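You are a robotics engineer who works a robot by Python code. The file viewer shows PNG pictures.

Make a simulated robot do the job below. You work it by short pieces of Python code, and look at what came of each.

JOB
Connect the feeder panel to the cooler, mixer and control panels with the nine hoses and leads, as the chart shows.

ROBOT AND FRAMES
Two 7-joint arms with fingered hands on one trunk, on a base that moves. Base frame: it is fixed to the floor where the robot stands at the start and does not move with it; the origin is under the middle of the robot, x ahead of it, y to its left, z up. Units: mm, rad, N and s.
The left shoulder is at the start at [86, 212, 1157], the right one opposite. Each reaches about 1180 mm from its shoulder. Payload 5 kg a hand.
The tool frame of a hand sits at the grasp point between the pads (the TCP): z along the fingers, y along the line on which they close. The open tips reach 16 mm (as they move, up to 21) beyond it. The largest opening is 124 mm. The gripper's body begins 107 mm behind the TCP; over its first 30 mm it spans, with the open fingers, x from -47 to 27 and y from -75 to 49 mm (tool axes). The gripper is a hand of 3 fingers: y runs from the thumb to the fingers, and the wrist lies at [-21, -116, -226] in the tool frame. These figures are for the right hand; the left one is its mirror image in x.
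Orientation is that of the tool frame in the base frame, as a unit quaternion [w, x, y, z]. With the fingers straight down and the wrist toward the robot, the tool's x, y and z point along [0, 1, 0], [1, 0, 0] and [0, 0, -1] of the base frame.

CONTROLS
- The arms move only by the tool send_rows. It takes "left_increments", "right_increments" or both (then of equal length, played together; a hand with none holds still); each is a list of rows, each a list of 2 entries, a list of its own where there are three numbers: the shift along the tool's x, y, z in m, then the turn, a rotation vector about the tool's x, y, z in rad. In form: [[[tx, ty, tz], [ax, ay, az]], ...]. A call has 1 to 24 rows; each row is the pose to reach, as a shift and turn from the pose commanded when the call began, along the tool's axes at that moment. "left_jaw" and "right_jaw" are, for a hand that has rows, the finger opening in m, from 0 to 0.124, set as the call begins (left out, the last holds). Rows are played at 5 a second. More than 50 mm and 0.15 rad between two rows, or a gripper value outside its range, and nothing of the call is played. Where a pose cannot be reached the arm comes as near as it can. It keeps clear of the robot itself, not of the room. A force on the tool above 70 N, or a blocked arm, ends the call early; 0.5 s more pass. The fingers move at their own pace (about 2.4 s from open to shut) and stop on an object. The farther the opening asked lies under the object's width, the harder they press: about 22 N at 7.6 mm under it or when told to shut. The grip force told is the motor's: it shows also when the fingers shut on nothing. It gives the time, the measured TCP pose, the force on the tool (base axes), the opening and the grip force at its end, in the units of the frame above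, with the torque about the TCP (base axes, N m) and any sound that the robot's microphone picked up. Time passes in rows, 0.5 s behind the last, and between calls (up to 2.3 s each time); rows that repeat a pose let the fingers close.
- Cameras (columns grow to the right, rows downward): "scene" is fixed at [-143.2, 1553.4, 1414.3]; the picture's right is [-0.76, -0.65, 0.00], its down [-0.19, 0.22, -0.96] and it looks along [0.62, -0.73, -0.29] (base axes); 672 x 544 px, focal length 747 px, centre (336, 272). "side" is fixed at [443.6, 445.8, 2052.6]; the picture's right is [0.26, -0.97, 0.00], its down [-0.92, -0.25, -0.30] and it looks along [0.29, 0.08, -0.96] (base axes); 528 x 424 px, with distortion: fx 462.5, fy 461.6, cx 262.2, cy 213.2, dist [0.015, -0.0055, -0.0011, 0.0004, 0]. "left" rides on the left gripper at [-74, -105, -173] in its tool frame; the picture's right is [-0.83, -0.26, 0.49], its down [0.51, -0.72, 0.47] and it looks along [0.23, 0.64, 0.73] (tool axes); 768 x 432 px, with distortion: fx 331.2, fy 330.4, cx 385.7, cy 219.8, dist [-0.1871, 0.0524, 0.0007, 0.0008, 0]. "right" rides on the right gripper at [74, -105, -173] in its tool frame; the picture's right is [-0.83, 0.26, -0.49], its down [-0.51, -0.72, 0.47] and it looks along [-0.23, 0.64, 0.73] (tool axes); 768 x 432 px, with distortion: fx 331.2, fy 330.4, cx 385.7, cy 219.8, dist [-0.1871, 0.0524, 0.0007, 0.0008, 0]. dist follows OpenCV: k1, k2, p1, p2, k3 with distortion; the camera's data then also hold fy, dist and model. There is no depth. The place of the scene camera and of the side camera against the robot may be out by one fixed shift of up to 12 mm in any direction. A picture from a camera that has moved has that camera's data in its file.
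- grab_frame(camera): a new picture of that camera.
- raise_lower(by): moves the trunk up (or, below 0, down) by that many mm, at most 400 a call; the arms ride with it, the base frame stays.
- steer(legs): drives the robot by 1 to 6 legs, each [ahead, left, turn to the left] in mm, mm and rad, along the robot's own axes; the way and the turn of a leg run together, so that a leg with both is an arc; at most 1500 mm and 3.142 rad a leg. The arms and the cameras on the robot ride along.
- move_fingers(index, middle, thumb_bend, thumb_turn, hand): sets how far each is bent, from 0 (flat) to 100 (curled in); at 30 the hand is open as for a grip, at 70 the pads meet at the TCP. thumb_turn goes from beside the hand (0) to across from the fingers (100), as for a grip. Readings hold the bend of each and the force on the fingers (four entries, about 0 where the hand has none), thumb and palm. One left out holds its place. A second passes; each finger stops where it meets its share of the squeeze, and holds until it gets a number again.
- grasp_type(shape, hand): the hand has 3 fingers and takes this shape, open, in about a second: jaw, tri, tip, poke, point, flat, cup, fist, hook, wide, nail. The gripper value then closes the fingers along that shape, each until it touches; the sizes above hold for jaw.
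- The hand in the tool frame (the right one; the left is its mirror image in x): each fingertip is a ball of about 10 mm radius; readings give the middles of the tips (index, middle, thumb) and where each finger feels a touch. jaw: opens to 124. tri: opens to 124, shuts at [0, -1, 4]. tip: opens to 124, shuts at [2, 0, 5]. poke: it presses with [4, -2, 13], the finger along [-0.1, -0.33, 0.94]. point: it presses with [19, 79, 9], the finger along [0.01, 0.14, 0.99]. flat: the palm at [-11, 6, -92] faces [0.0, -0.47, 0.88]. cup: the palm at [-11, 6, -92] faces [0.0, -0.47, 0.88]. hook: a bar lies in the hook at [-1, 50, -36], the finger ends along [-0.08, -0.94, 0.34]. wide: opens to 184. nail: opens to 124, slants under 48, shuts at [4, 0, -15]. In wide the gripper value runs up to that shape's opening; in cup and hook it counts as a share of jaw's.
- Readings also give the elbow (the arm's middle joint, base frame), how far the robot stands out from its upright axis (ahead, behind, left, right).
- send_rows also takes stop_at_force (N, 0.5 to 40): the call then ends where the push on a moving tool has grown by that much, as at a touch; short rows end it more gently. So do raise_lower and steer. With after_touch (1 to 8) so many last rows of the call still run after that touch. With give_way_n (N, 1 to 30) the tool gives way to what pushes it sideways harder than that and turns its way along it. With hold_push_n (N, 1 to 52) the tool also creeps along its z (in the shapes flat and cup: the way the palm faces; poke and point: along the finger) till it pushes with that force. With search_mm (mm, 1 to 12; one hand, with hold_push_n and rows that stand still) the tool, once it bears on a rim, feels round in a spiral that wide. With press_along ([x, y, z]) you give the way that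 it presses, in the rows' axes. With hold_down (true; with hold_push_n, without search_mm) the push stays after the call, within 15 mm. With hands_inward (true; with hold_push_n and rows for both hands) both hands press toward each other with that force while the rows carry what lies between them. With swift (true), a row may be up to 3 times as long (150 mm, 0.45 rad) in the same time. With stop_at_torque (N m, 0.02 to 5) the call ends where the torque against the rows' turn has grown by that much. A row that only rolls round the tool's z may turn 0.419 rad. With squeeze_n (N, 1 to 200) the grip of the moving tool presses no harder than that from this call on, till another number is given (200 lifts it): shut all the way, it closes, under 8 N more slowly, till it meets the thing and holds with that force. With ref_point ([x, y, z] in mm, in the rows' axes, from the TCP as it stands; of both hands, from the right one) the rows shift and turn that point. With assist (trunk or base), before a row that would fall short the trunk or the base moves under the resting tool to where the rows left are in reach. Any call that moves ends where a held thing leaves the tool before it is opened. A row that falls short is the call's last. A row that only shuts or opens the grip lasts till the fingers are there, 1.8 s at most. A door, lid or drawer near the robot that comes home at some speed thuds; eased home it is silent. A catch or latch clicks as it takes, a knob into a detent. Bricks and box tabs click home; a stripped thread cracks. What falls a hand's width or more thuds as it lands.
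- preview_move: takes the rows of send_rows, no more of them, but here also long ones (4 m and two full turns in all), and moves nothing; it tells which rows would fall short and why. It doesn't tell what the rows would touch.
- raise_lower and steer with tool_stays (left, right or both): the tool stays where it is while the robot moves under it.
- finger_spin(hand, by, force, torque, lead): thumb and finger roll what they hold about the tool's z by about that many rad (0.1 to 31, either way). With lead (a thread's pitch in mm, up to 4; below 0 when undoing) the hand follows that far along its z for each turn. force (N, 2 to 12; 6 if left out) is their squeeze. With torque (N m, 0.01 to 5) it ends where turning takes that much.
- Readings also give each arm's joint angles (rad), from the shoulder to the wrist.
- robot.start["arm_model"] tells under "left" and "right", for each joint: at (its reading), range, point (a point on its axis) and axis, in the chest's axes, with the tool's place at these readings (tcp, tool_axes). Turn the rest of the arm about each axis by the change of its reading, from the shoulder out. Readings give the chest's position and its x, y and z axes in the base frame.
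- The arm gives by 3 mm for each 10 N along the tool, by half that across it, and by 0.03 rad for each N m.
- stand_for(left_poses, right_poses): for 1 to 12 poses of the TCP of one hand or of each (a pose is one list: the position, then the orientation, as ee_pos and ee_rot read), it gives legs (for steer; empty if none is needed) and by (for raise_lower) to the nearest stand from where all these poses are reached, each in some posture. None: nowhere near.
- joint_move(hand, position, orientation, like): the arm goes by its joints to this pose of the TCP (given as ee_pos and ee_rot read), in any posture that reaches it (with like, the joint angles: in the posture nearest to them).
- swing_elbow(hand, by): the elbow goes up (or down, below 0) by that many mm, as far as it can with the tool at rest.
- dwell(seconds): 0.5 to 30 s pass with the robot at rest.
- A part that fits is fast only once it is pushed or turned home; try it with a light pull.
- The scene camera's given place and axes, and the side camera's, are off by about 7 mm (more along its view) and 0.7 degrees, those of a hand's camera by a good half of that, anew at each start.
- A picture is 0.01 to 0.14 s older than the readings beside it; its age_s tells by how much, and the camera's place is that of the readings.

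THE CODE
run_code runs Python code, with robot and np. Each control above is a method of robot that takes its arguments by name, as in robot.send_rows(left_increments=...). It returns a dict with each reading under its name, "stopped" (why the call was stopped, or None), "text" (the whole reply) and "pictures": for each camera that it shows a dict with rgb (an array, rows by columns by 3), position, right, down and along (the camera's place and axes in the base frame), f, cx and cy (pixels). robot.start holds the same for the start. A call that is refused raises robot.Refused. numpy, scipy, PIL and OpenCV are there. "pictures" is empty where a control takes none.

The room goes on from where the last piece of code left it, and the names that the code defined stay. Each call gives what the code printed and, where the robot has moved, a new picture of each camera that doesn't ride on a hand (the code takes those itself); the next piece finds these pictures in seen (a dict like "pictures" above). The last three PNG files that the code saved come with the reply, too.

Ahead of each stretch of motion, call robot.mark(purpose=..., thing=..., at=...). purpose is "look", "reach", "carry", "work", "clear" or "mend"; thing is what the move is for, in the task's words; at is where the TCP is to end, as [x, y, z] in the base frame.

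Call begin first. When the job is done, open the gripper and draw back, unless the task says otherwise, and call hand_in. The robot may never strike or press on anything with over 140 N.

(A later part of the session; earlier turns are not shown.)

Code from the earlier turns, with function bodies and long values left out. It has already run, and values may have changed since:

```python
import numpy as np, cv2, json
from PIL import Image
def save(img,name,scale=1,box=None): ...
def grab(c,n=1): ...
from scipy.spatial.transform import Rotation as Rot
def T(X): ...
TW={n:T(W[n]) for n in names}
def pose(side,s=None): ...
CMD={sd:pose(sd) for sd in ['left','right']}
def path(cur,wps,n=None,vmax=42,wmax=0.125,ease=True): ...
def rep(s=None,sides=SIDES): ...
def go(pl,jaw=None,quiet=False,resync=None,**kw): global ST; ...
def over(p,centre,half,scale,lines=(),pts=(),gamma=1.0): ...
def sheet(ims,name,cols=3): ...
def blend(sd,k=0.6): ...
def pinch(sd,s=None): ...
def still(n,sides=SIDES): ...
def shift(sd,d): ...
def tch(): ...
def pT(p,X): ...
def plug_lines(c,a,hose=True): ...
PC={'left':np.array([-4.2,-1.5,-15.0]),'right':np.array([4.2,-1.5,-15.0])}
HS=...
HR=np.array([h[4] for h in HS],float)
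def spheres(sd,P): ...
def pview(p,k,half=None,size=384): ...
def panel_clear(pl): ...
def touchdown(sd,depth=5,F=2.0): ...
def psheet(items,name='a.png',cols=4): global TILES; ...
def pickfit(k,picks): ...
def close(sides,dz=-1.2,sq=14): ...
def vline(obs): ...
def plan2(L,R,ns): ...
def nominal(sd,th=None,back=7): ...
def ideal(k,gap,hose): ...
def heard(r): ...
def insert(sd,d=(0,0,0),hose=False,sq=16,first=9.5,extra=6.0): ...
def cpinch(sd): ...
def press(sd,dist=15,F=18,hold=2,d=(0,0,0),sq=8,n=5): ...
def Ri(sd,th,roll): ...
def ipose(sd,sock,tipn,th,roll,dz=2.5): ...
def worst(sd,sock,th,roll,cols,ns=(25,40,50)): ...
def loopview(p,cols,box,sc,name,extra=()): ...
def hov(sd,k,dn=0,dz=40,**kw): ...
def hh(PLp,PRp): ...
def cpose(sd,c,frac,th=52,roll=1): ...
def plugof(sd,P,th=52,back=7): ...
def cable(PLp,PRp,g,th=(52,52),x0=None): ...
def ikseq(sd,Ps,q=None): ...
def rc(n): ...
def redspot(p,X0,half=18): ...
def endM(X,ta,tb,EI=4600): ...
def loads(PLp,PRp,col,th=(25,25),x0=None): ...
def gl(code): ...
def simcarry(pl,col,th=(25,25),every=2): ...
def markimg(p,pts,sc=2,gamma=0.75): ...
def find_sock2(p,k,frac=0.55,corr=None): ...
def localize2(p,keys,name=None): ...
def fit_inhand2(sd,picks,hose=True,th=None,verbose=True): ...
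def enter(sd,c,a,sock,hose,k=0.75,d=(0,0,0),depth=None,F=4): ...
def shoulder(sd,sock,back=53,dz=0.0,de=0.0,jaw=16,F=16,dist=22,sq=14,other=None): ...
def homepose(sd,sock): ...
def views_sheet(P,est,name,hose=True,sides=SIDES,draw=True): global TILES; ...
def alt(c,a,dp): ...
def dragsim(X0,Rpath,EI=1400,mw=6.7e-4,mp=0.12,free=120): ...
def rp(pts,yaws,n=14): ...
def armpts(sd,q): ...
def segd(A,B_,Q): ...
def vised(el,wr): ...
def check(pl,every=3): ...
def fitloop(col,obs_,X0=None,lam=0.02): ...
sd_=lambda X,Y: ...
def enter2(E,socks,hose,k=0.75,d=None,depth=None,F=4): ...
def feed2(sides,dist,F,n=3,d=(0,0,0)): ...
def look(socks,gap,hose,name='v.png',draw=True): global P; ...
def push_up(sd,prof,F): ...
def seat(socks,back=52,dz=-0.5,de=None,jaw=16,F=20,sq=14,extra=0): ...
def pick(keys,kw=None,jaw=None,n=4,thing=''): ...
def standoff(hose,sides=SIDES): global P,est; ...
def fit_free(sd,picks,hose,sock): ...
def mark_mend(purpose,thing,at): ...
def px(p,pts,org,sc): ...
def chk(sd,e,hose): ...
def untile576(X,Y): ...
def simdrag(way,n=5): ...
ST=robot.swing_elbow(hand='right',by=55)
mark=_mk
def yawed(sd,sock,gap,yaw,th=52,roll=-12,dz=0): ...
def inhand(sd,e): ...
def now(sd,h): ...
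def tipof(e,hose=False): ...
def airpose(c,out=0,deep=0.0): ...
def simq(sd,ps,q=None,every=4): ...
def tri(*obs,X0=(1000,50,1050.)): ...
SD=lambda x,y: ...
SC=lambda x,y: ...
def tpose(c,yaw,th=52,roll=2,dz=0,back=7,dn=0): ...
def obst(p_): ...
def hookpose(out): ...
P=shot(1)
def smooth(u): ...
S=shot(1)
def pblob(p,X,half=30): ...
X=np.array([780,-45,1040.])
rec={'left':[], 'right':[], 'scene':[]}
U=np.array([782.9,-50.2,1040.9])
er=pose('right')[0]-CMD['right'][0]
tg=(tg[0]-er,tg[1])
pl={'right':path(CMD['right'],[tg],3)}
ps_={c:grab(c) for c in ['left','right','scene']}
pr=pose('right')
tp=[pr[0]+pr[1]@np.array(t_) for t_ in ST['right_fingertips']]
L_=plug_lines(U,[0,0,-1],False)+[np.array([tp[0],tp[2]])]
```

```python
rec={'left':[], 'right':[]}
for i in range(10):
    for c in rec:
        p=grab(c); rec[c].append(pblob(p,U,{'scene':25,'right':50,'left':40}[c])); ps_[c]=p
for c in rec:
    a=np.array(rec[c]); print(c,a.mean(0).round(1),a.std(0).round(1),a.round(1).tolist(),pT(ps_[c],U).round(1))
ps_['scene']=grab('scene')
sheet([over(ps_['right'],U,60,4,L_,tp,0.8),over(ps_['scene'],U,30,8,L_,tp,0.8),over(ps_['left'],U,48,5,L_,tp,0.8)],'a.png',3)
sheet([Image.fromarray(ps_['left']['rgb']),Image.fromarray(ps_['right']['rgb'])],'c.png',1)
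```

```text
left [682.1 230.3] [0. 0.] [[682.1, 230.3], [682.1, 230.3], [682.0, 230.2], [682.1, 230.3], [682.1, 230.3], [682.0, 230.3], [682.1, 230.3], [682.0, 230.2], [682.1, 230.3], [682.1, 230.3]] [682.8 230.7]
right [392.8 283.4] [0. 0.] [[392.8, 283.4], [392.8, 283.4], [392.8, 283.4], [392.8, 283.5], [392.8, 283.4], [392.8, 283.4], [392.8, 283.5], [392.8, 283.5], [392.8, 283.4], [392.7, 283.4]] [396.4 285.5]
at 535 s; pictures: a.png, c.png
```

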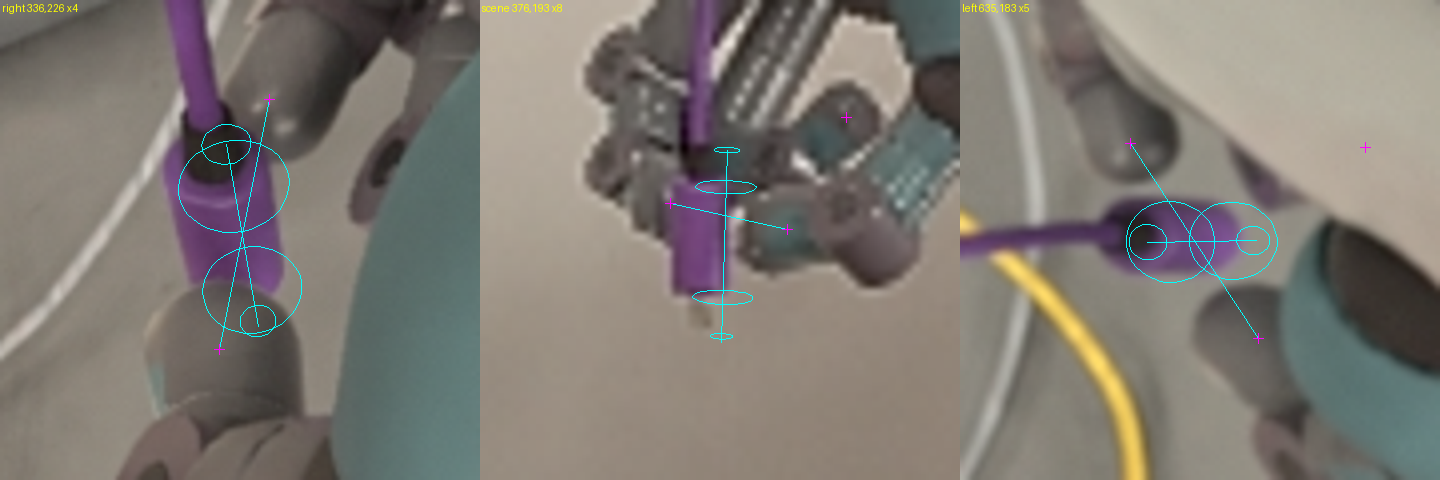

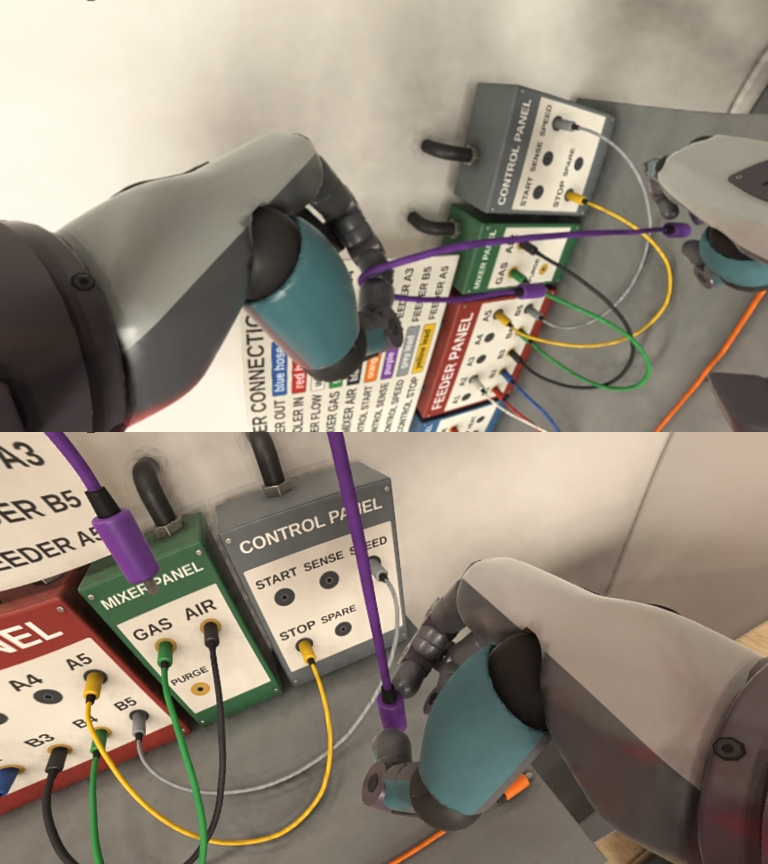

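```python
dn_=np.array([0.649,0.76,0]); y_=np.array([0.76,-0.649,0])
go({'right':[shift('right',dn_*3.2+y_*0.8)]},quiet=True)
ST=robot.dwell(seconds=8)
ims=[]
for i in range(2):
    ps_={c:grab(c) for c in ['left','right','scene']}
    pr=pose('right'); tp=[pr[0]+pr[1]@np.array(t_) for t_ in ST['right_fingertips']]; Uc=(tp[0]+tp[2])/2-[0,0,7]; L_=plug_lines(Uc,[0,0,-1],False)+[np.array([tp[0],tp[2]])]
    ims+=[over(ps_['right'],Uc,48,5,L_,tp,0.8),over(ps_['scene'],Uc,24,10,L_,tp,0.8),over(ps_['left'],Uc,40,6,L_,tp,0.8)]
sheet(ims,'a.png',3); print(Uc); rep(sides=['right'])
```

```text
[ 785.953  -48.85  1040.954]
t 544.0 stopped: None
  > stops so far: 2
right p [ 790.4  -44.5 1033.4] err [-0.9  1.3  0.2] [0.004 0.011 0.001] F [-0.4 -0.6 -0.2] M [-0.02 -0.   -0.01] gap 24.1 grip 0.1
    tips [[4.9, 22.2, -14.7], [-12.9, -3.3, -57.6], [3.1, -23.6, -15.9]] ff [0.0, 0.0, 0.1, 0.1, 0.0, 0.0] elbow [ 329. -408. 1347.] q [ 1.59  1.21 -1.88  2.09  0.4  -0.89  2.35]
at 544 s; pictures: scene, side, a.png
```

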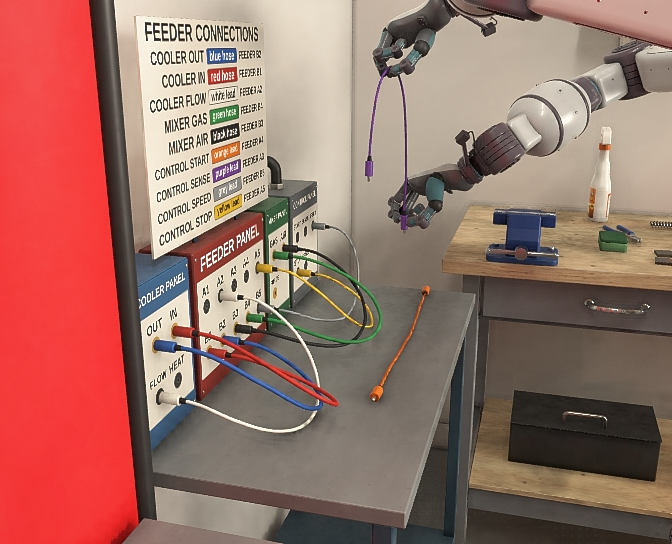

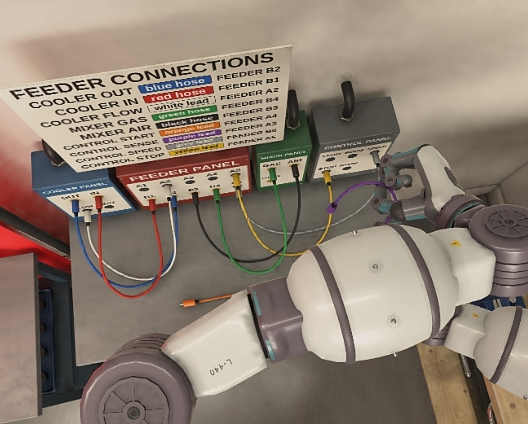

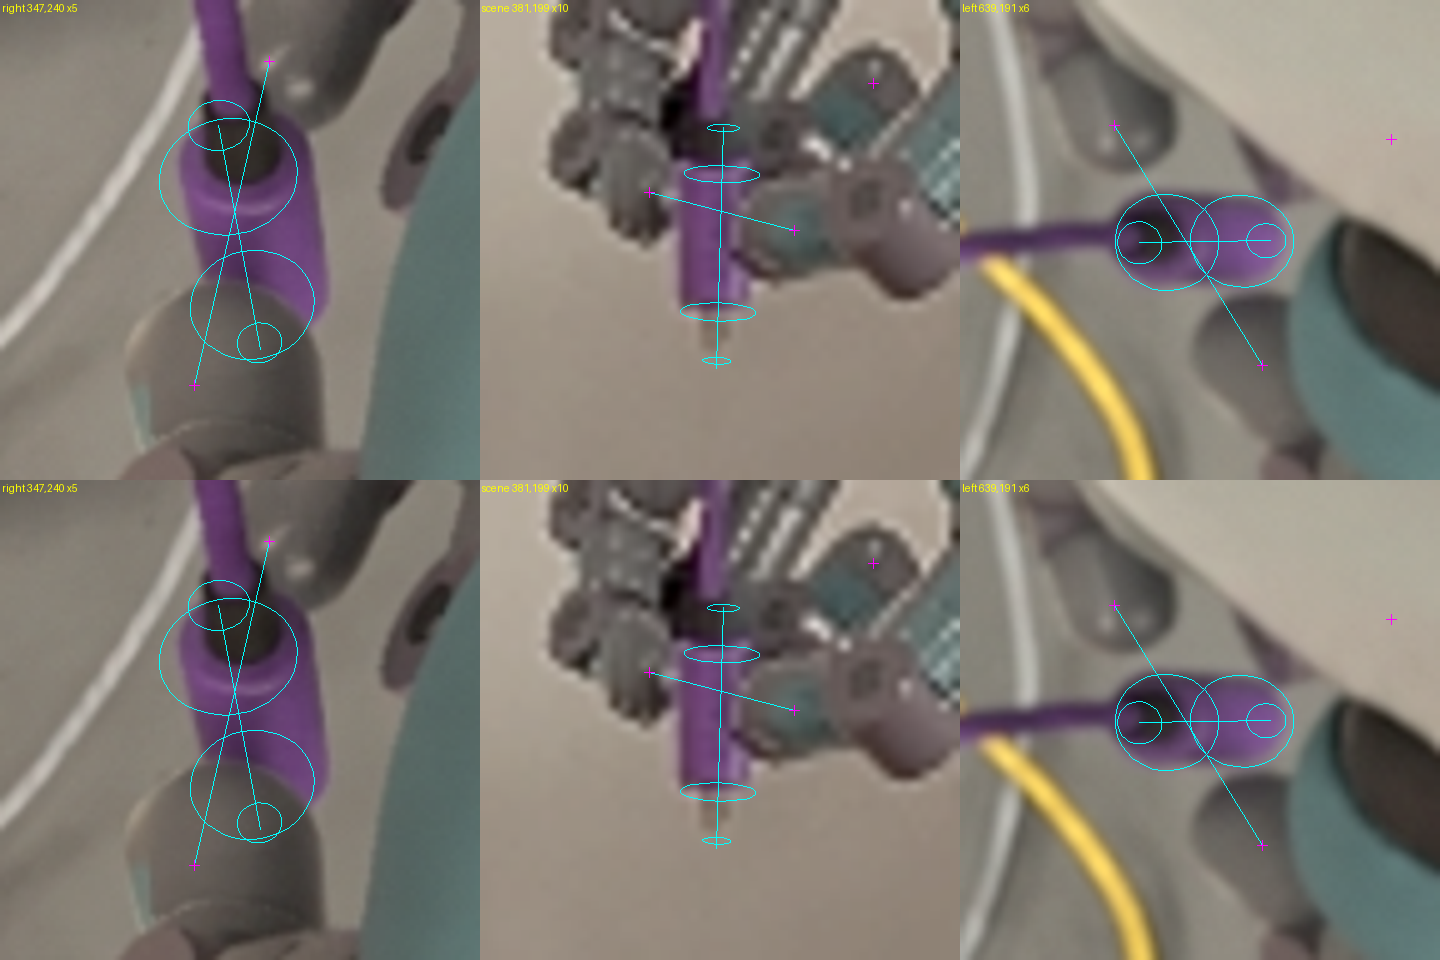

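```python
mark('reach','purple lead plug',CMD['right'][0])
go(still(3,['right']),jaw=0,squeeze_n=14); tch()
ps_={c:grab(c) for c in ['left','right','scene']}
pr=pose('right'); tp=[pr[0]+pr[1]@np.array(t_) for t_ in ST['right_fingertips']]; Uc=(tp[0]+tp[2])/2-[0,0,7]; L_=plug_lines(Uc,[0,0,-1],False)+[np.array([tp[0],tp[2]])]
sheet([over(ps_['right'],Uc,48,5,L_,tp,0.8),over(ps_['scene'],Uc,24,10,L_,tp,0.8),over(ps_['left'],Uc,40,6,L_,tp,0.8)],'a.png',3)
```

```text
t 545.5 stopped: None
  > right joints allow a turn about the tool's z of: [1.396, -1.047]
  > stops so far: 2
right p [ 790.5  -44.5 1033.4] err [-0.8  1.3  0.2] [0.004 0.011 0.001] F [0.  0.5 0.8] M [-0.02 -0.02  0.01] gap 10.7 grip 14.2
    tips [[5.3, 13.3, -15.1], [-11.6, -5.4, -64.4], [3.4, -16.7, -17.7]] ff [10.7, 0.1, 0.0, 0.1, 10.8, 0.0] elbow [ 329. -408. 1347.] q [ 1.59  1.21 -1.88  2.09  0.4  -0.89  2.35]
touch None [[3.1, 5.6, -12.0], None, [0.6, -8.7, -15.2]]
at 546 s; pictures: scene, side, a.png
```

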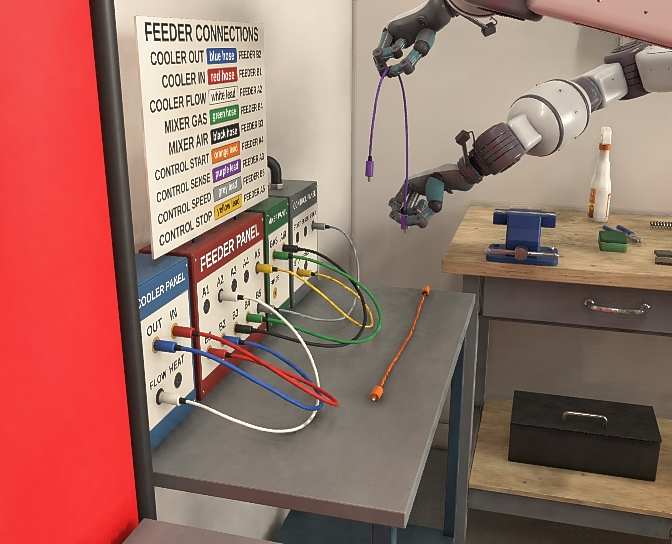

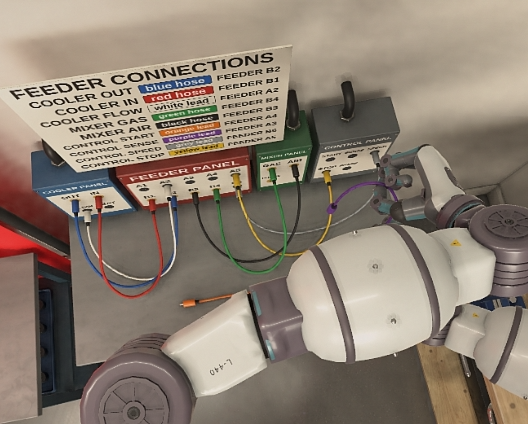

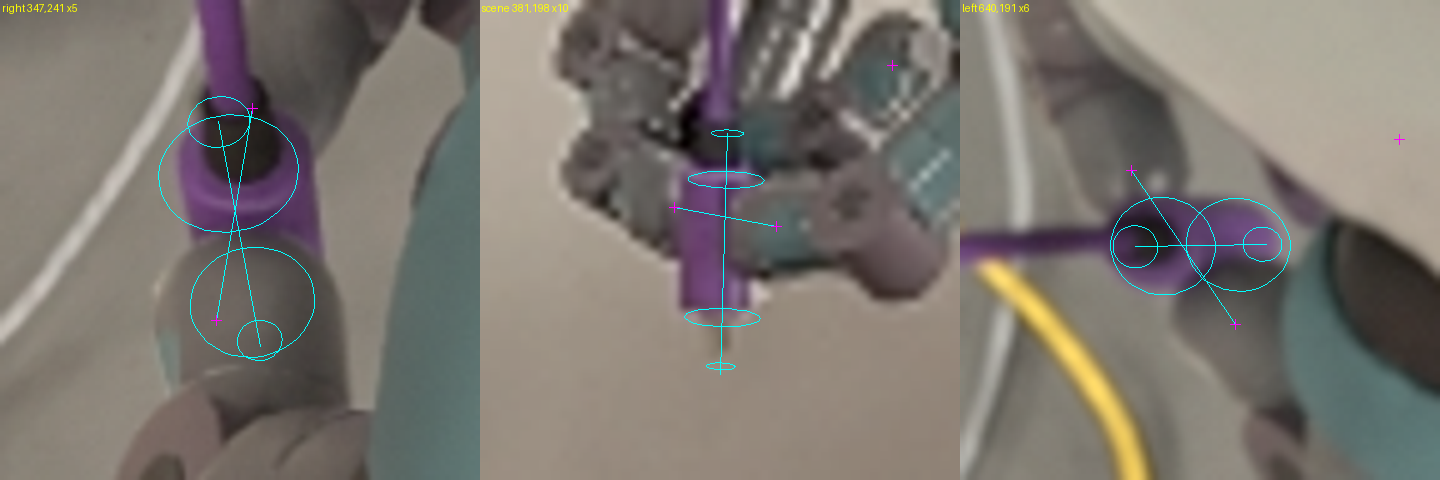

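```python
blend('right',0.5)
Rw=[cpose('right',[800,-70,1062],0,20,0),cpose('right',[860,-85,1065],0.5,58,0),ipose('right','SENSE',92,54,-8),ipose('right','SENSE',56,52,-10)]
Rw[2]=(Rw[2][0]+[0,0,22],Rw[2][1])
def ringinfo(pl,every=3):
    for i in range(0,len(pl['right']),every):
        c,a=plugof('right',pl['right'][i]); rear=c-25*a; p,R=pl['left'][i]; g=p+R@PC['left']; d=g-rear
        print(i,rear.round(),g.round(),'dist',np.linalg.norm(d).round(),'ang',np.degrees(np.arccos(-a@d/np.linalg.norm(d))).round())
for fr,thl in [(0.0,40),(0.1,35)]:
    Lw=[cpose('left',[795,85,1290],0.2,42,0),cpose('left',[755,115,1215],0.1,thl,0),cpose('left',[735,90,1180],fr,thl,0),cpose('left',[735,75,1165],fr,thl,0)]
    pl=plan2(Lw,Rw,[11,10,8,4]); print(check(pl)); 
ringinfo(pl); panel_clear(pl)
simq('right',pl['right'],every=4)
```

```text
left max step 11.9 0.026
right max step 11.4 0.13
rows 33 hand-hand 21 vise 252 {'left': ('elbow lowest', [598.0, 445.0, 1414.0], [1.78, -0.06, -1.74, 1.56, 0.96, -2.0, 1.25]), 'right': ('elbow lowest', [338.0, -401.0, 1359.0], [1.85, 0.85, -2.3, 1.44, -0.15, 0.15, 0.55])} 
True
left max step 11.9 0.028
right max step 11.4 0.13
rows 33 hand-hand 23 vise 252 {'left': ('elbow lowest', [599.0, 436.0, 1387.0], [1.71, 0.03, -1.65, 1.68, 0.83, -1.93, 1.16]), 'right': ('elbow lowest', [338.0, -401.0, 1359.0], [1.85, 0.85, -2.3, 1.44, -0.15, 0.15, 0.55])} 
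True
0 [ 790.  -48. 1067.] [ 812.    6. 1348.] dist 287.0 ang 5.0
3 [ 795.  -49. 1070.] [ 809.   36. 1333.] dist 276.0 ang 9.0
6 [ 798.  -50. 1071.] [ 804.   61. 1315.] dist 269.0 ang 18.0
9 [ 800.  -52. 1070.] [ 797.   80. 1297.] dist 263.0 ang 24.0
12 [ 803.  -56. 1069.] [ 789.   94. 1276.] dist 256.0 ang 30.0
15 [ 816.  -61. 1066.] [ 776.  105. 1251.] dist 252.0 ang 37.0
18 [ 835.  -68. 1062.] [ 762.  113. 1228.] dist 256.0 ang 44.0
21 [ 853.  -74. 1059.] [ 752.  114. 1210.] dist 262.0 ang 47.0
24 [ 872.  -75. 1047.] [ 742.  106. 1196.] dist 268.0 ang 52.0
27 [ 897.  -73. 1029.] [ 736.   94. 1184.] dist 279.0 ang 55.0
30 [ 923.  -73. 1013.] [ 735.   83. 1172.] dist 292.0 ang 51.0
{'left': {'panel': 150.0, 'table': 305.2, 'post': 640}, 'right': {'panel': 46.5, 'table': 139.4, 'post': 717}}
   0 [ 1.65  1.19 -1.9   2.07  0.51 -0.92  2.19] 0.0 [ 338. -401. 1359.]
   4 [ 1.81  1.09 -1.99  2.    0.78 -1.08  1.66] 0.0 [ 382. -376. 1395.]
   8 [ 1.89  0.99 -2.07  1.96  0.81 -1.18  1.3 ] 0.0 [ 416. -350. 1420.]
   12 [ 1.93  0.94 -2.15  1.97  0.7  -1.18  1.05] 0.0 [ 431. -337. 1434.]
   16 [ 1.94  0.93 -2.24  2.    0.35 -1.14  0.91] 0.0 [ 436. -333. 1433.]
   20 [ 1.96  0.95 -2.33  1.96  0.09 -0.91  0.75] 0.0 [ 427. -340. 1435.]
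   24 [ 1.99  0.98 -2.39  1.81 -0.05 -0.33  0.59] 0.0 [ 411. -352. 1440.]
   28 [ 1.88  0.95 -2.28  1.58 -0.17  0.1   0.52] 0.0 [ 431. -340. 1413.]
   32 [ 1.85  0.85 -2.3   1.44 -0.15  0.15  0.55] 0.0 [ 465. -308. 1408.]
at 546 s; pictures: none, as the robot has not moved
```

```python
for fr,thl,end in [(0.1,10,[742,55,1120]),(0.0,5,[742,55,1120]),(0.2,15,[742,55,1120]),(0.0,-10,[742,55,1120])]:
    Lw=[cpose('left',[780,95,1280],0.2,32,0),cpose('left',[740,110,1195],0.5*(fr+0.2),0.5*(thl+25),0),cpose('left',np.array(end)+[-6,28,20],fr,thl,0),cpose('left',end,fr,thl,0)]
    pl=plan2(Lw,Rw,[11,10,8,4]); print(check(pl),[hh(a,b) for a,b in list(zip(pl['left'],pl['right']))[::8]]); 
ringinfo(pl,4); panel_clear(pl)
print(T(np.array(S['scene']['position'])).round(),T(np.array(S['side']['position'])).round())
```

```text
left max step 14.5 0.029
right max step 11.4 0.13
rows 33 hand-hand 37 vise 252 {'left': ('elbow lowest', [593.0, 503.0, 1316.0], [1.55, 0.17, -1.53, 1.76, 0.78, -1.65, 1.31]), 'right': ('elbow lowest', [338.0, -401.0, 1359.0], [1.85, 0.85, -2.3, 1.44, -0.15, 0.15, 0.55])} 
True [(122, 'tIP', 'cam'), (52, 'tmeta', 'wrist'), (51, 'tmeta', 'wrist'), (120, 'iPIP', 'palm'), (112, 'iMCP', 'wrist')]
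left max step 14.5 0.039
right max step 11.4 0.13
rows 33 hand-hand 37 vise 252 {'left': ('elbow lowest', [591.0, 503.0, 1304.0], [1.53, 0.17, -1.5, 1.76, 0.77, -1.7, 1.47]), 'right': ('elbow lowest', [338.0, -401.0, 1359.0], [1.85, 0.85, -2.3, 1.44, -0.15, 0.15, 0.55])} 
True [(122, 'tIP', 'cam'), (52, 'tmeta', 'wrist'), (51, 'tmeta', 'wrist'), (120, 'cam', 'wrist'), (124, 'iMCP', 'wrist')]
left max step 14.5 0.023
right max step 11.4 0.13
rows 33 hand-hand 37 vise 252 {'left': ('elbow lowest', [594.0, 504.0, 1327.0], [1.58, 0.17, -1.56, 1.77, 0.77, -1.6, 1.16]), 'right': ('elbow lowest', [338.0, -401.0, 1359.0], [1.85, 0.85, -2.3, 1.44, -0.15, 0.15, 0.55])} 
True [(122, 'tIP', 'cam'), (51, 'tmeta', 'wrist'), (51, 'tmeta', 'wrist'), (114, 'iPIP', 'palm'), (103, 'iMCP', 'wrist')]
left max step 14.5 0.057
right max step 11.4 0.13
rows 33 hand-hand 37 vise 252 {'left': ('elbow lowest', [575.0, 553.0, 1265.0], [1.43, 0.27, -1.41, 1.85, 0.72, -1.53, 1.55]), 'right': ('elbow lowest', [338.0, -401.0, 1359.0], [1.85, 0.85, -2.3, 1.44, -0.15, 0.15, 0.55])} 
True [(122, 'tIP', 'cam'), (51, 'cam', 'wrist'), (55, 'tmeta', 'wrist'), (131, 'iDIP', 'palm'), (134, 'iPIP', 'palm')]
0 [ 790.  -48. 1067.] [ 810.    8. 1347.] dist 286.0 ang 6.0
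4 [ 797.  -50. 1071.] [ 799.   55. 1322.] dist 273.0 ang 12.0
8 [ 800.  -52. 1070.] [ 787.   88. 1295.] dist 265.0 ang 20.0
12 [ 803.  -56. 1069.] [ 772.   99. 1264.] dist 251.0 ang 27.0
16 [ 822.  -63. 1065.] [ 752.  106. 1229.] dist 246.0 ang 36.0
20 [ 848.  -73. 1061.] [ 740.  110. 1195.] dist 251.0 ang 41.0
24 [ 872.  -75. 1047.] [ 737.  102. 1166.] dist 252.0 ang 47.0
28 [ 906.  -73. 1023.] [ 736.   83. 1140.] dist 259.0 ang 50.0
32 [ 941.  -73. 1002.] [ 742.   55. 1120.] dist 265.0 ang 41.0
{'left': {'panel': 151.9, 'table': 260.7, 'post': 619}, 'right': {'panel': 46.5, 'table': 139.4, 'post': 717}}
[ 516. 1472. 1414.] [ 589.  221. 2053.]
at 546 s; pictures: none, as the robot has not moved
```

```python
print(Rot.from_matrix(CMD['right'][1].T@Rw[-1][1]).magnitude())
def cordhand(pl,every=4):
    out=[]
    for i in range(0,len(pl['right']),every):
        c,a=plugof('right',pl['right'][i]); rear=c-25*a; p,R=pl['left'][i]; g=p+R@PC['left']; L=np.linalg.norm(g-rear)
        u=np.linspace(0.15,1,18)[:,None]; X=(1-u)**2*rear+2*u*(1-u)*(rear-a*L*0.42)+u**2*g
        Sp=spheres('right',pl['right'][i]); d=np.linalg.norm(Sp[:,None]-X[None],axis=2)-HR[:,None]; k=np.unravel_index(d.argmin(),d.shape); out.append((round(d.min()),HS[k[0]][0]))
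    print(out)
for name,Rw_,Lw,ns in [
 ('A',Rw,[cpose('left',[775,150,1230],0.2,25,0),cpose('left',[728,122,1170],0.15,15,0),cpose('left',[732,85,1135],0.1,10,0),cpose('left',[740,58,1116],0.1,10,0)],[11,10,8,4]),
 ('B',[cpose('right',[815,-75,1062],0.2,12,0),Rw[2],Rw[3]],[cpose('left',[740,115,1240],0.2,25,0),cpose('left',[732,85,1135],0.1,10,0),cpose('left',[740,58,1116],0.1,10,0)],[11,13,4]),
 ('C',[Rw[2],Rw[3]],[cpose('left',[732,85,1135],0.1,10,0),cpose('left',[740,58,1116],0.1,10,0)],[22,4])]:
    print(name); pl=plan2(Lw,Rw_,ns); print(check(pl),[hh(a,b) for a,b in list(zip(pl['left'],pl['right']))[::6]]); cordhand(pl); ringinfo(pl,6)
```

```text
2.661303710678024
A
left max step 26.6 0.033
right max step 11.4 0.13
rows 33 hand-hand 41 vise 252 {'left': ('elbow lowest', [592.0, 506.0, 1314.0], [1.55, 0.18, -1.53, 1.77, 0.77, -1.65, 1.32]), 'right': ('elbow lowest', [338.0, -401.0, 1359.0], [1.85, 0.85, -2.3, 1.44, -0.15, 0.15, 0.55])} 
True [(118, 'tIP', 'cam'), (52, 'cam', 'wrist'), (41, 'cam', 'wrist'), (67, 'cam', 'wrist'), (120, 'iPIP', 'palm'), (125, 'iPIP', 'palm')]
[(43, 'tmeta'), (41, 'tmeta'), (41, 'tmeta'), (38, 'palm'), (32, 'palm'), (27, 'palm'), (24, 'palm'), (23, 'palm'), (26, 'palm')]
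0 [ 790.  -48. 1067.] [ 809.   18. 1339.] dist 280.0 ang 8.0
6 [ 798.  -50. 1071.] [ 790.  124. 1267.] dist 263.0 ang 11.0
12 [ 803.  -56. 1069.] [ 765.  148. 1215.] dist 254.0 ang 11.0
18 [ 835.  -68. 1062.] [ 731.  130. 1180.] dist 252.0 ang 30.0
24 [ 872.  -75. 1047.] [ 729.  106. 1152.] dist 253.0 ang 44.0
30 [ 923.  -73. 1013.] [ 735.   72. 1126.] dist 263.0 ang 45.0
B
left max step 22.3 0.031
right max step 11.3 0.15
rows 28 hand-hand 83 vise 261 {'left': ('elbow lowest', [592.0, 506.0, 1313.0], [1.55, 0.18, -1.53, 1.77, 0.77, -1.65, 1.32]), 'right': ('elbow lowest', [332.0, -404.0, 1359.0], [1.94, 0.78, -2.49, 1.44, 0.6, 0.18, -0.1])} 
True [(118, 'tIP', 'cam'), (87, 'cam', 'wrist'), (99, 'cam', 'wrist'), (123, 'iDIP', 'iMCP'), (125, 'iPIP', 'palm')]
[(43, 'tmeta'), (41, 'tmeta'), (41, 'tmeta'), (40, 'palm'), (32, 'palm'), (23, 'iMCP'), (24, 'palm')]
0 [ 790.  -49. 1069.] [ 803.   12. 1342.] dist 280.0 ang 8.0
6 [ 803.  -59. 1074.] [ 755.   94. 1278.] dist 259.0 ang 12.0
12 [ 815.  -60. 1068.] [ 738.  114. 1222.] dist 245.0 ang 7.0
18 [ 856.  -67. 1044.] [ 733.  103. 1170.] dist 244.0 ang 41.0
24 [ 915.  -73. 1019.] [ 733.   80. 1130.] dist 262.0 ang 48.0
C
left max step 20.1 0.051
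right max step 11.6 0.217
rows 26 hand-hand 115 vise 227 {'left': ('elbow lowest', [592.0, 506.0, 1313.0], [1.55, 0.18, -1.53, 1.77, 0.77, -1.65, 1.32]), 'right': ('elbow lowest', [330.0, -404.0, 1349.0], [1.77, 0.89, -2.16, 1.44, -0.61, 0.18, 0.94])} 
True [(140, 'tIP', 'cam'), (135, 'iDIP', 'iMCP'), (118, 'iDIP', 'mMCP'), (122, 'iPIP', 'mMCP'), (124, 'iMCP', 'wrist')]
[(43, 'palm'), (36, 'palm'), (27, 'iMCP'), (21, 'iMCP'), (20, 'iMCP'), (22, 'iMCP'), (26, 'palm')]
0 [ 790.  -45. 1065.] [ 804.    6. 1339.] dist 279.0 ang 7.0
6 [ 808.  -44. 1052.] [ 766.   55. 1264.] dist 238.0 ang 34.0
12 [ 839.  -59. 1037.] [ 743.   78. 1203.] dist 236.0 ang 49.0
18 [ 882.  -71. 1027.] [ 733.   85. 1154.] dist 250.0 ang 52.0
24 [ 932.  -74. 1008.] [ 737.   67. 1120.] dist 265.0 ang 43.0
at 546 s; pictures: none, as the robot has not moved
```

```python
Rw_=[cpose('right',[815,-75,1062],0.2,12,0),Rw[2],Rw[3]]
Lw=[cpose('left',[742,112,1240],0.2,25,0),cpose('left',[732,85,1135],0.1,10,0),cpose('left',[740,58,1116],0.1,10,0)]
pl=plan2(Lw,Rw_,[12,14,4]); assert check(pl)
mark('carry','purple lead plug to CONTROL SENSE',Rw[3][0])
r=go({sd:pl[sd][:24] for sd in pl}); tch()
ok=(not r['stopped']) and 7<ST['right_finger_gap']<14
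if ok:
    r=go({sd:pl[sd][24:] for sd in pl}); tch()
standoff(False,['right'])
save(P['scene']['rgb'],'a.png',2)
```

```text
left max step 20.1 0.029
right max step 11.2 0.139
rows 30 hand-hand 82 vise 260 {'left': ('elbow lowest', [592.0, 506.0, 1313.0], [1.55, 0.18, -1.53, 1.77, 0.77, -1.65, 1.32]), 'right': ('elbow lowest', [331.0, -404.0, 1359.0], [1.94, 0.78, -2.49, 1.44, 0.6, 0.18, -0.1])} 
t 551.2 stopped: None
  > left joints allow a turn about the tool's z of: [4.014, -1.92]
  > right joints allow a turn about the tool's z of: [0.175, 0.0]
  > stops so far: 2
left p [ 732.9   97.  1133.8] err [-1.9 -1.4  0.7] [ 0.004 -0.002 -0.004] F [ 0.7  0.5 -0.3] M [ 0.01 -0.04 -0.02] gap 0.0 grip 13.9
    tips [[-6.7, 3.8, -15.4], [12.4, -2.9, -71.7], [-1.6, -9.4, -17.0]] ff [0.1, 0.1, 0.0, 0.0, 0.0, 0.1] elbow [ 588.  536. 1332.] q [ 1.58  0.24 -1.51  1.85  0.81 -1.68  1.3 ]
right p [ 919.   -73.9 1026.4] err [-0.4 -1.2 -0.5] [-0.006  0.002 -0.   ] F [-0.1 -0.3 -0.1] M [-0.01  0.04 -0.02] gap 9.3 grip 14.0
    tips [[5.8, 13.6, -13.6], [-11.9, -1.9, -70.5], [4.6, -17.3, -16.0]] ff [10.9, 0.0, 0.0, 0.0, 10.9, 0.0] elbow [ 428. -335. 1445.] q [ 2.    0.92 -2.44  1.64  0.72  0.08 -0.24]
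touch None [[5.8, 7.0, -13.4], None, [2.9, -7.7, -14.6]]
t 553.1 stopped: None
  > left joints allow a turn about the tool's z of: [3.84, -1.92]
  > right joints allow a turn about the tool's z of: [0.349, 0.0]
  > stops so far: 2
left p [ 741.9   64.6 1102.5] err [-0.6  0.2  0.5] [0.003 0.001 0.001] F [ 1.6 -1.2 -0.6] M [ 0.02  0.   -0.01] gap 0.0 grip 13.7
    tips [[-6.7, 3.8, -15.4], [12.4, -2.9, -71.7], [-1.6, -9.4, -17.0]] ff [0.0, 0.0, 0.0, 0.1, 0.1, 0.0] elbow [ 592.  504. 1320.] q [ 1.56  0.17 -1.54  1.76  0.78 -1.65  1.32]
right p [974.5 -73.1 997.1] err [ 0.7 -0.5 -1.1] [ 0.001 -0.001 -0.004] F [-1.4  0.4  0.9] M [-0.01  0.02 -0.06] gap 8.9 grip 14.0
    tips [[6.8, 13.1, -15.3], [-11.9, -1.9, -70.5], [4.6, -17.3, -16.0]] ff [10.8, 0.0, 0.1, 0.0, 10.7, 0.0] elbow [ 483. -282. 1448.] q [ 1.96  0.76 -2.52  1.44  0.7   0.19 -0.18]
touch None [[5.9, 6.2, -14.0], None, [3.4, -7.6, -15.8]]
scene ['HEAT', 'A1', 'A3', 'A4', 'PURGE', 'START', 'SENSE'] shift [ 0.   0.  -0.1] [-0.  0. -0.] res 0.15
side ['HEAT', 'A1', 'A3', 'A4', 'START', 'SENSE', 'SPARE'] shift [-0.  -0.   0.1] [-0. -0.  0.] res 0.11
left ['HEAT'] shift [-0.1  0.  -0.1] [-0.  0. -0.] res 0.01
right ['HEAT', 'PURGE'] shift [ 0.1 -0.9 -0.8] [-0.     0.     0.002] res 0.14
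{'right': (array([ 967.069,  -73.951, 1000.723]), array([ 1.   , -0.004,  0.001]))}
at 556 s; pictures: scene, side, v.png, a.png
```

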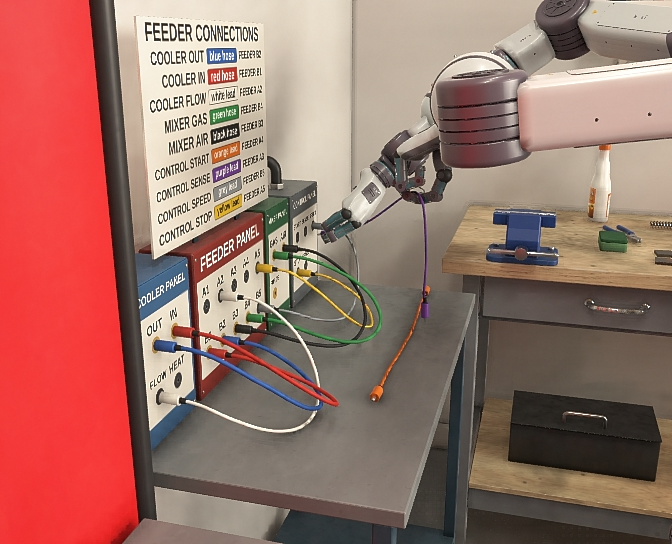

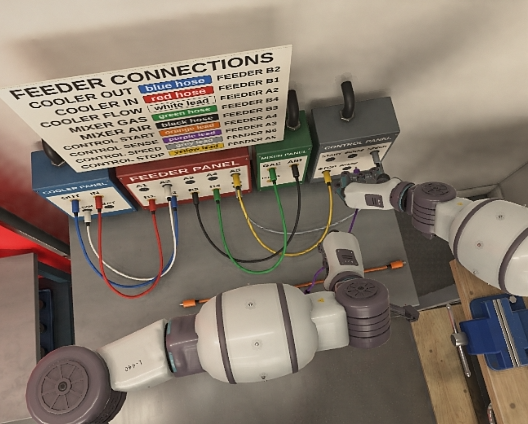

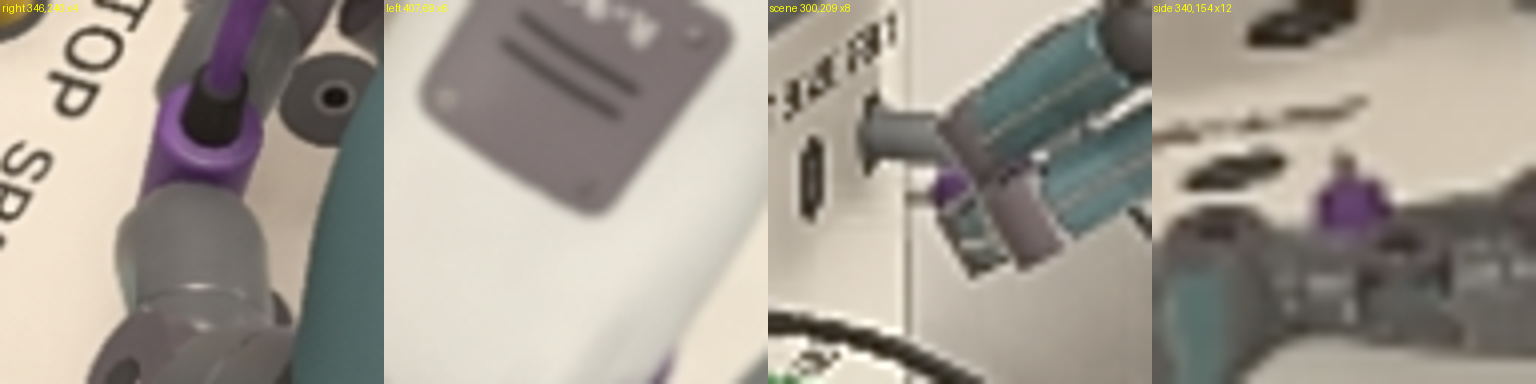

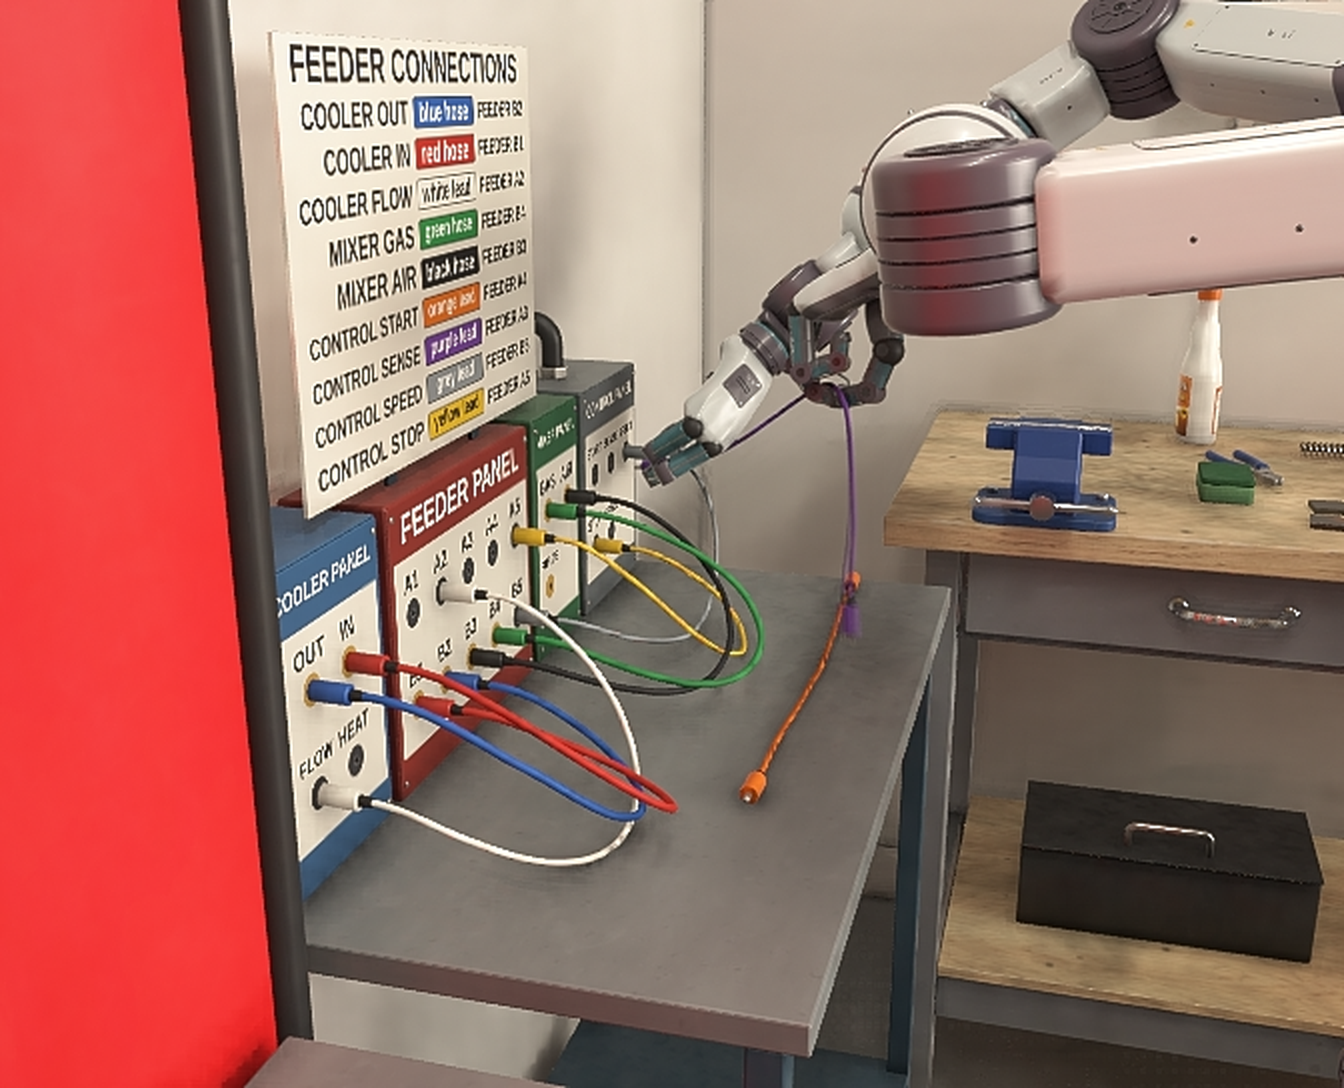

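```python
pl={'left':path(CMD['left'],[cpose('left',[780,32,1116],0.1,10,0)],4)}; assert check(pl)
mark('carry','purple lead',pl['left'][-1][0])
go(pl); rep(sides=['right']); tch()
standoff(False,['right'])
save(P['scene']['rgb'],'a.png',3,(250,130,520,400))
```

```text
rows 4 hand-hand 85 vise 1000000000.0 {'left': ('elbow lowest', [593.0, 500.0, 1317.0], [1.56, 0.11, -1.53, 1.62, 0.78, -1.59, 1.26])} 
t 557.7 stopped: None
  > left joints allow a turn about the tool's z of: [2.967, -0.698]
  > stops so far: 2
left p [ 781.9   38.3 1101.1] err [-0.7 -0.1 -0.9] [0.004 0.004 0.002] F [ 0.3 -0.5  0.1] M [ 0.03 -0.    0.  ] gap 0.0 grip 13.5
    tips [[-6.7, 3.8, -15.4], [12.4, -2.9, -71.7], [-1.6, -9.4, -17.0]] ff [0.0, 0.0, 0.1, 0.0, 0.1, 0.0] elbow [ 597.  473. 1318.] q [ 1.56  0.11 -1.52  1.61  0.78 -1.6   1.25]
t 557.7 stopped: None
  > left joints allow a turn about the tool's z of: [2.967, -0.698]
  > stops so far: 2
right p [974.8 -73.2 996.6] err [ 0.9 -0.7 -1.6] [-0.002 -0.003 -0.003] F [0.3 1.1 0.3] M [-0.02 -0.    0.  ] gap 8.8 grip 14.1
    tips [[6.8, 13.1, -15.3], [-11.9, -1.9, -70.5], [4.6, -17.3, -16.0]] ff [10.7, 0.0, 0.0, 0.0, 10.7, 0.0] elbow [ 485. -280. 1443.] q [ 1.96  0.76 -2.52  1.44  0.7   0.19 -0.18]
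touch None [[6.0, 5.5, -14.4], None, [4.3, -9.1, -16.0]]
scene ['HEAT', 'A1', 'A3', 'A4', 'PURGE', 'START', 'SENSE'] shift [ 0.   0.  -0.1] [-0.  0. -0.] res 0.15
side ['HEAT', 'A1', 'A3', 'A4', 'START', 'SENSE', 'SPARE'] shift [-0.  -0.   0.1] [-0. -0.  0.] res 0.11
left ['HEAT'] shift [-0.2  0.1 -0. ] [-0.002 -0.    -0.001] res 0.03
right ['HEAT', 'A3', 'PURGE'] shift [-0.  -0.9 -1. ] [-0.     0.001  0.001] res 0.2
{'right': (array([ 967.336,  -74.073, 1000.211]), array([ 1.   , -0.003,  0.003]))}
at 561 s; pictures: scene, side, v.png, a.png
```

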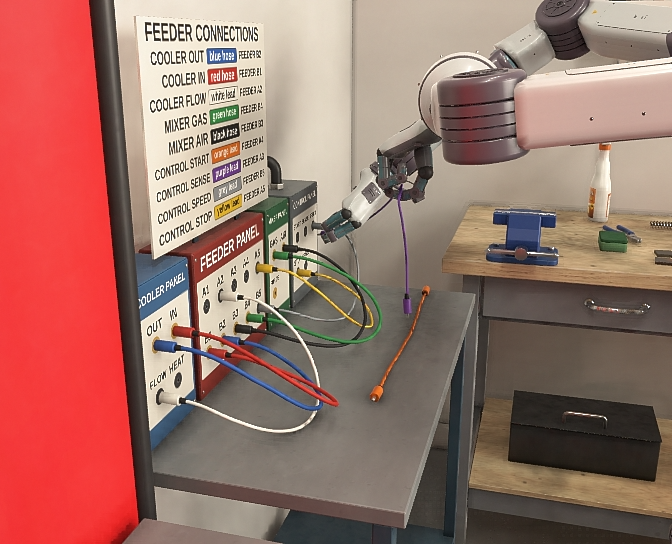

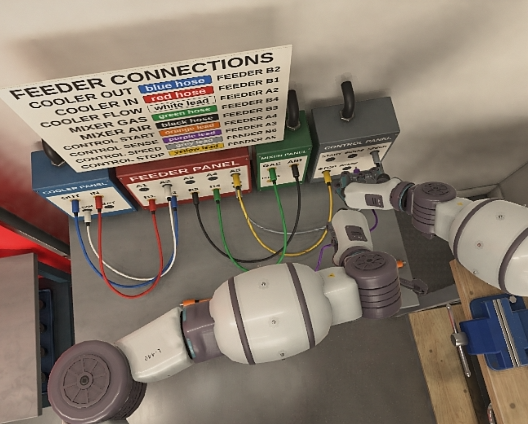

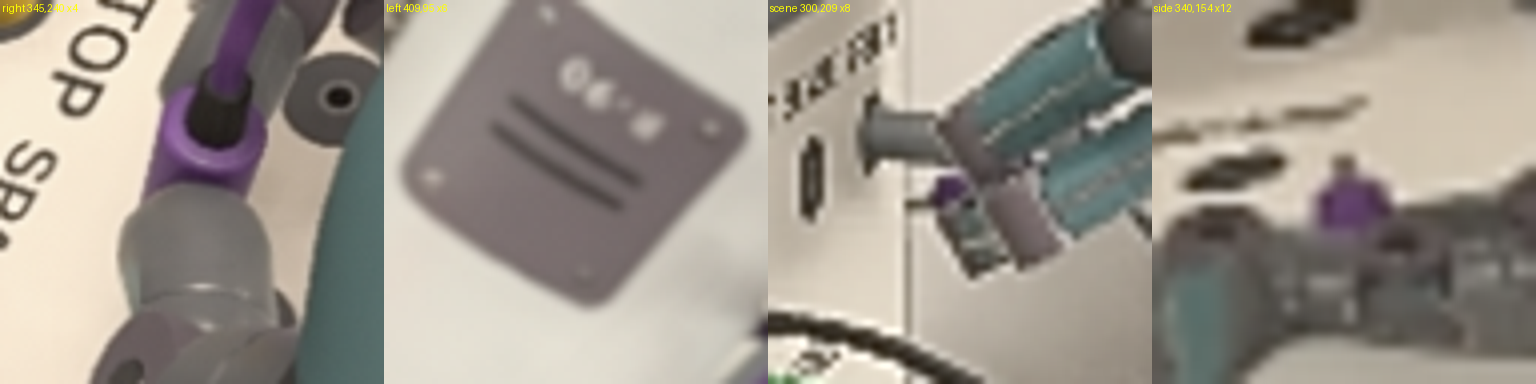

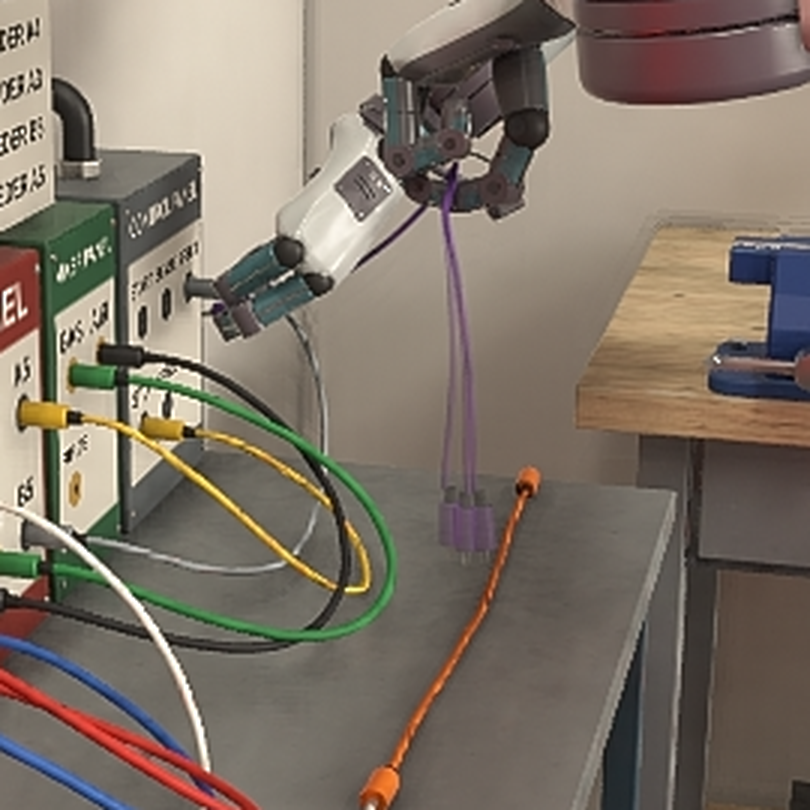

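```python
e=fit_inhand2('right',[('rear',212,128),('sr',226,88),('tip',905,206),('front',936,199),('tip',1343,157),('front',1349,186)],False)
print(TW['SENSE'])
sheet(chk('right',e,False),'a.png',3)
```

```text
right hand shift [ 0.  -0.9 -0.9] c [ 963.8  -74.4 1000.8] yaw,pitch [ -5.9 -13.4] tip [990.3 -77.2 994.3] res [ 0.   0.4 -0.5  0.1 -1.3  0.5  1.9  0.8 -0.7 -3.6  0.8  3.1 -1.1  1.3  2.4 -1.7 -2.5]
[1015.414  -73.718 1001.804]
at 561 s; pictures: a.png
```

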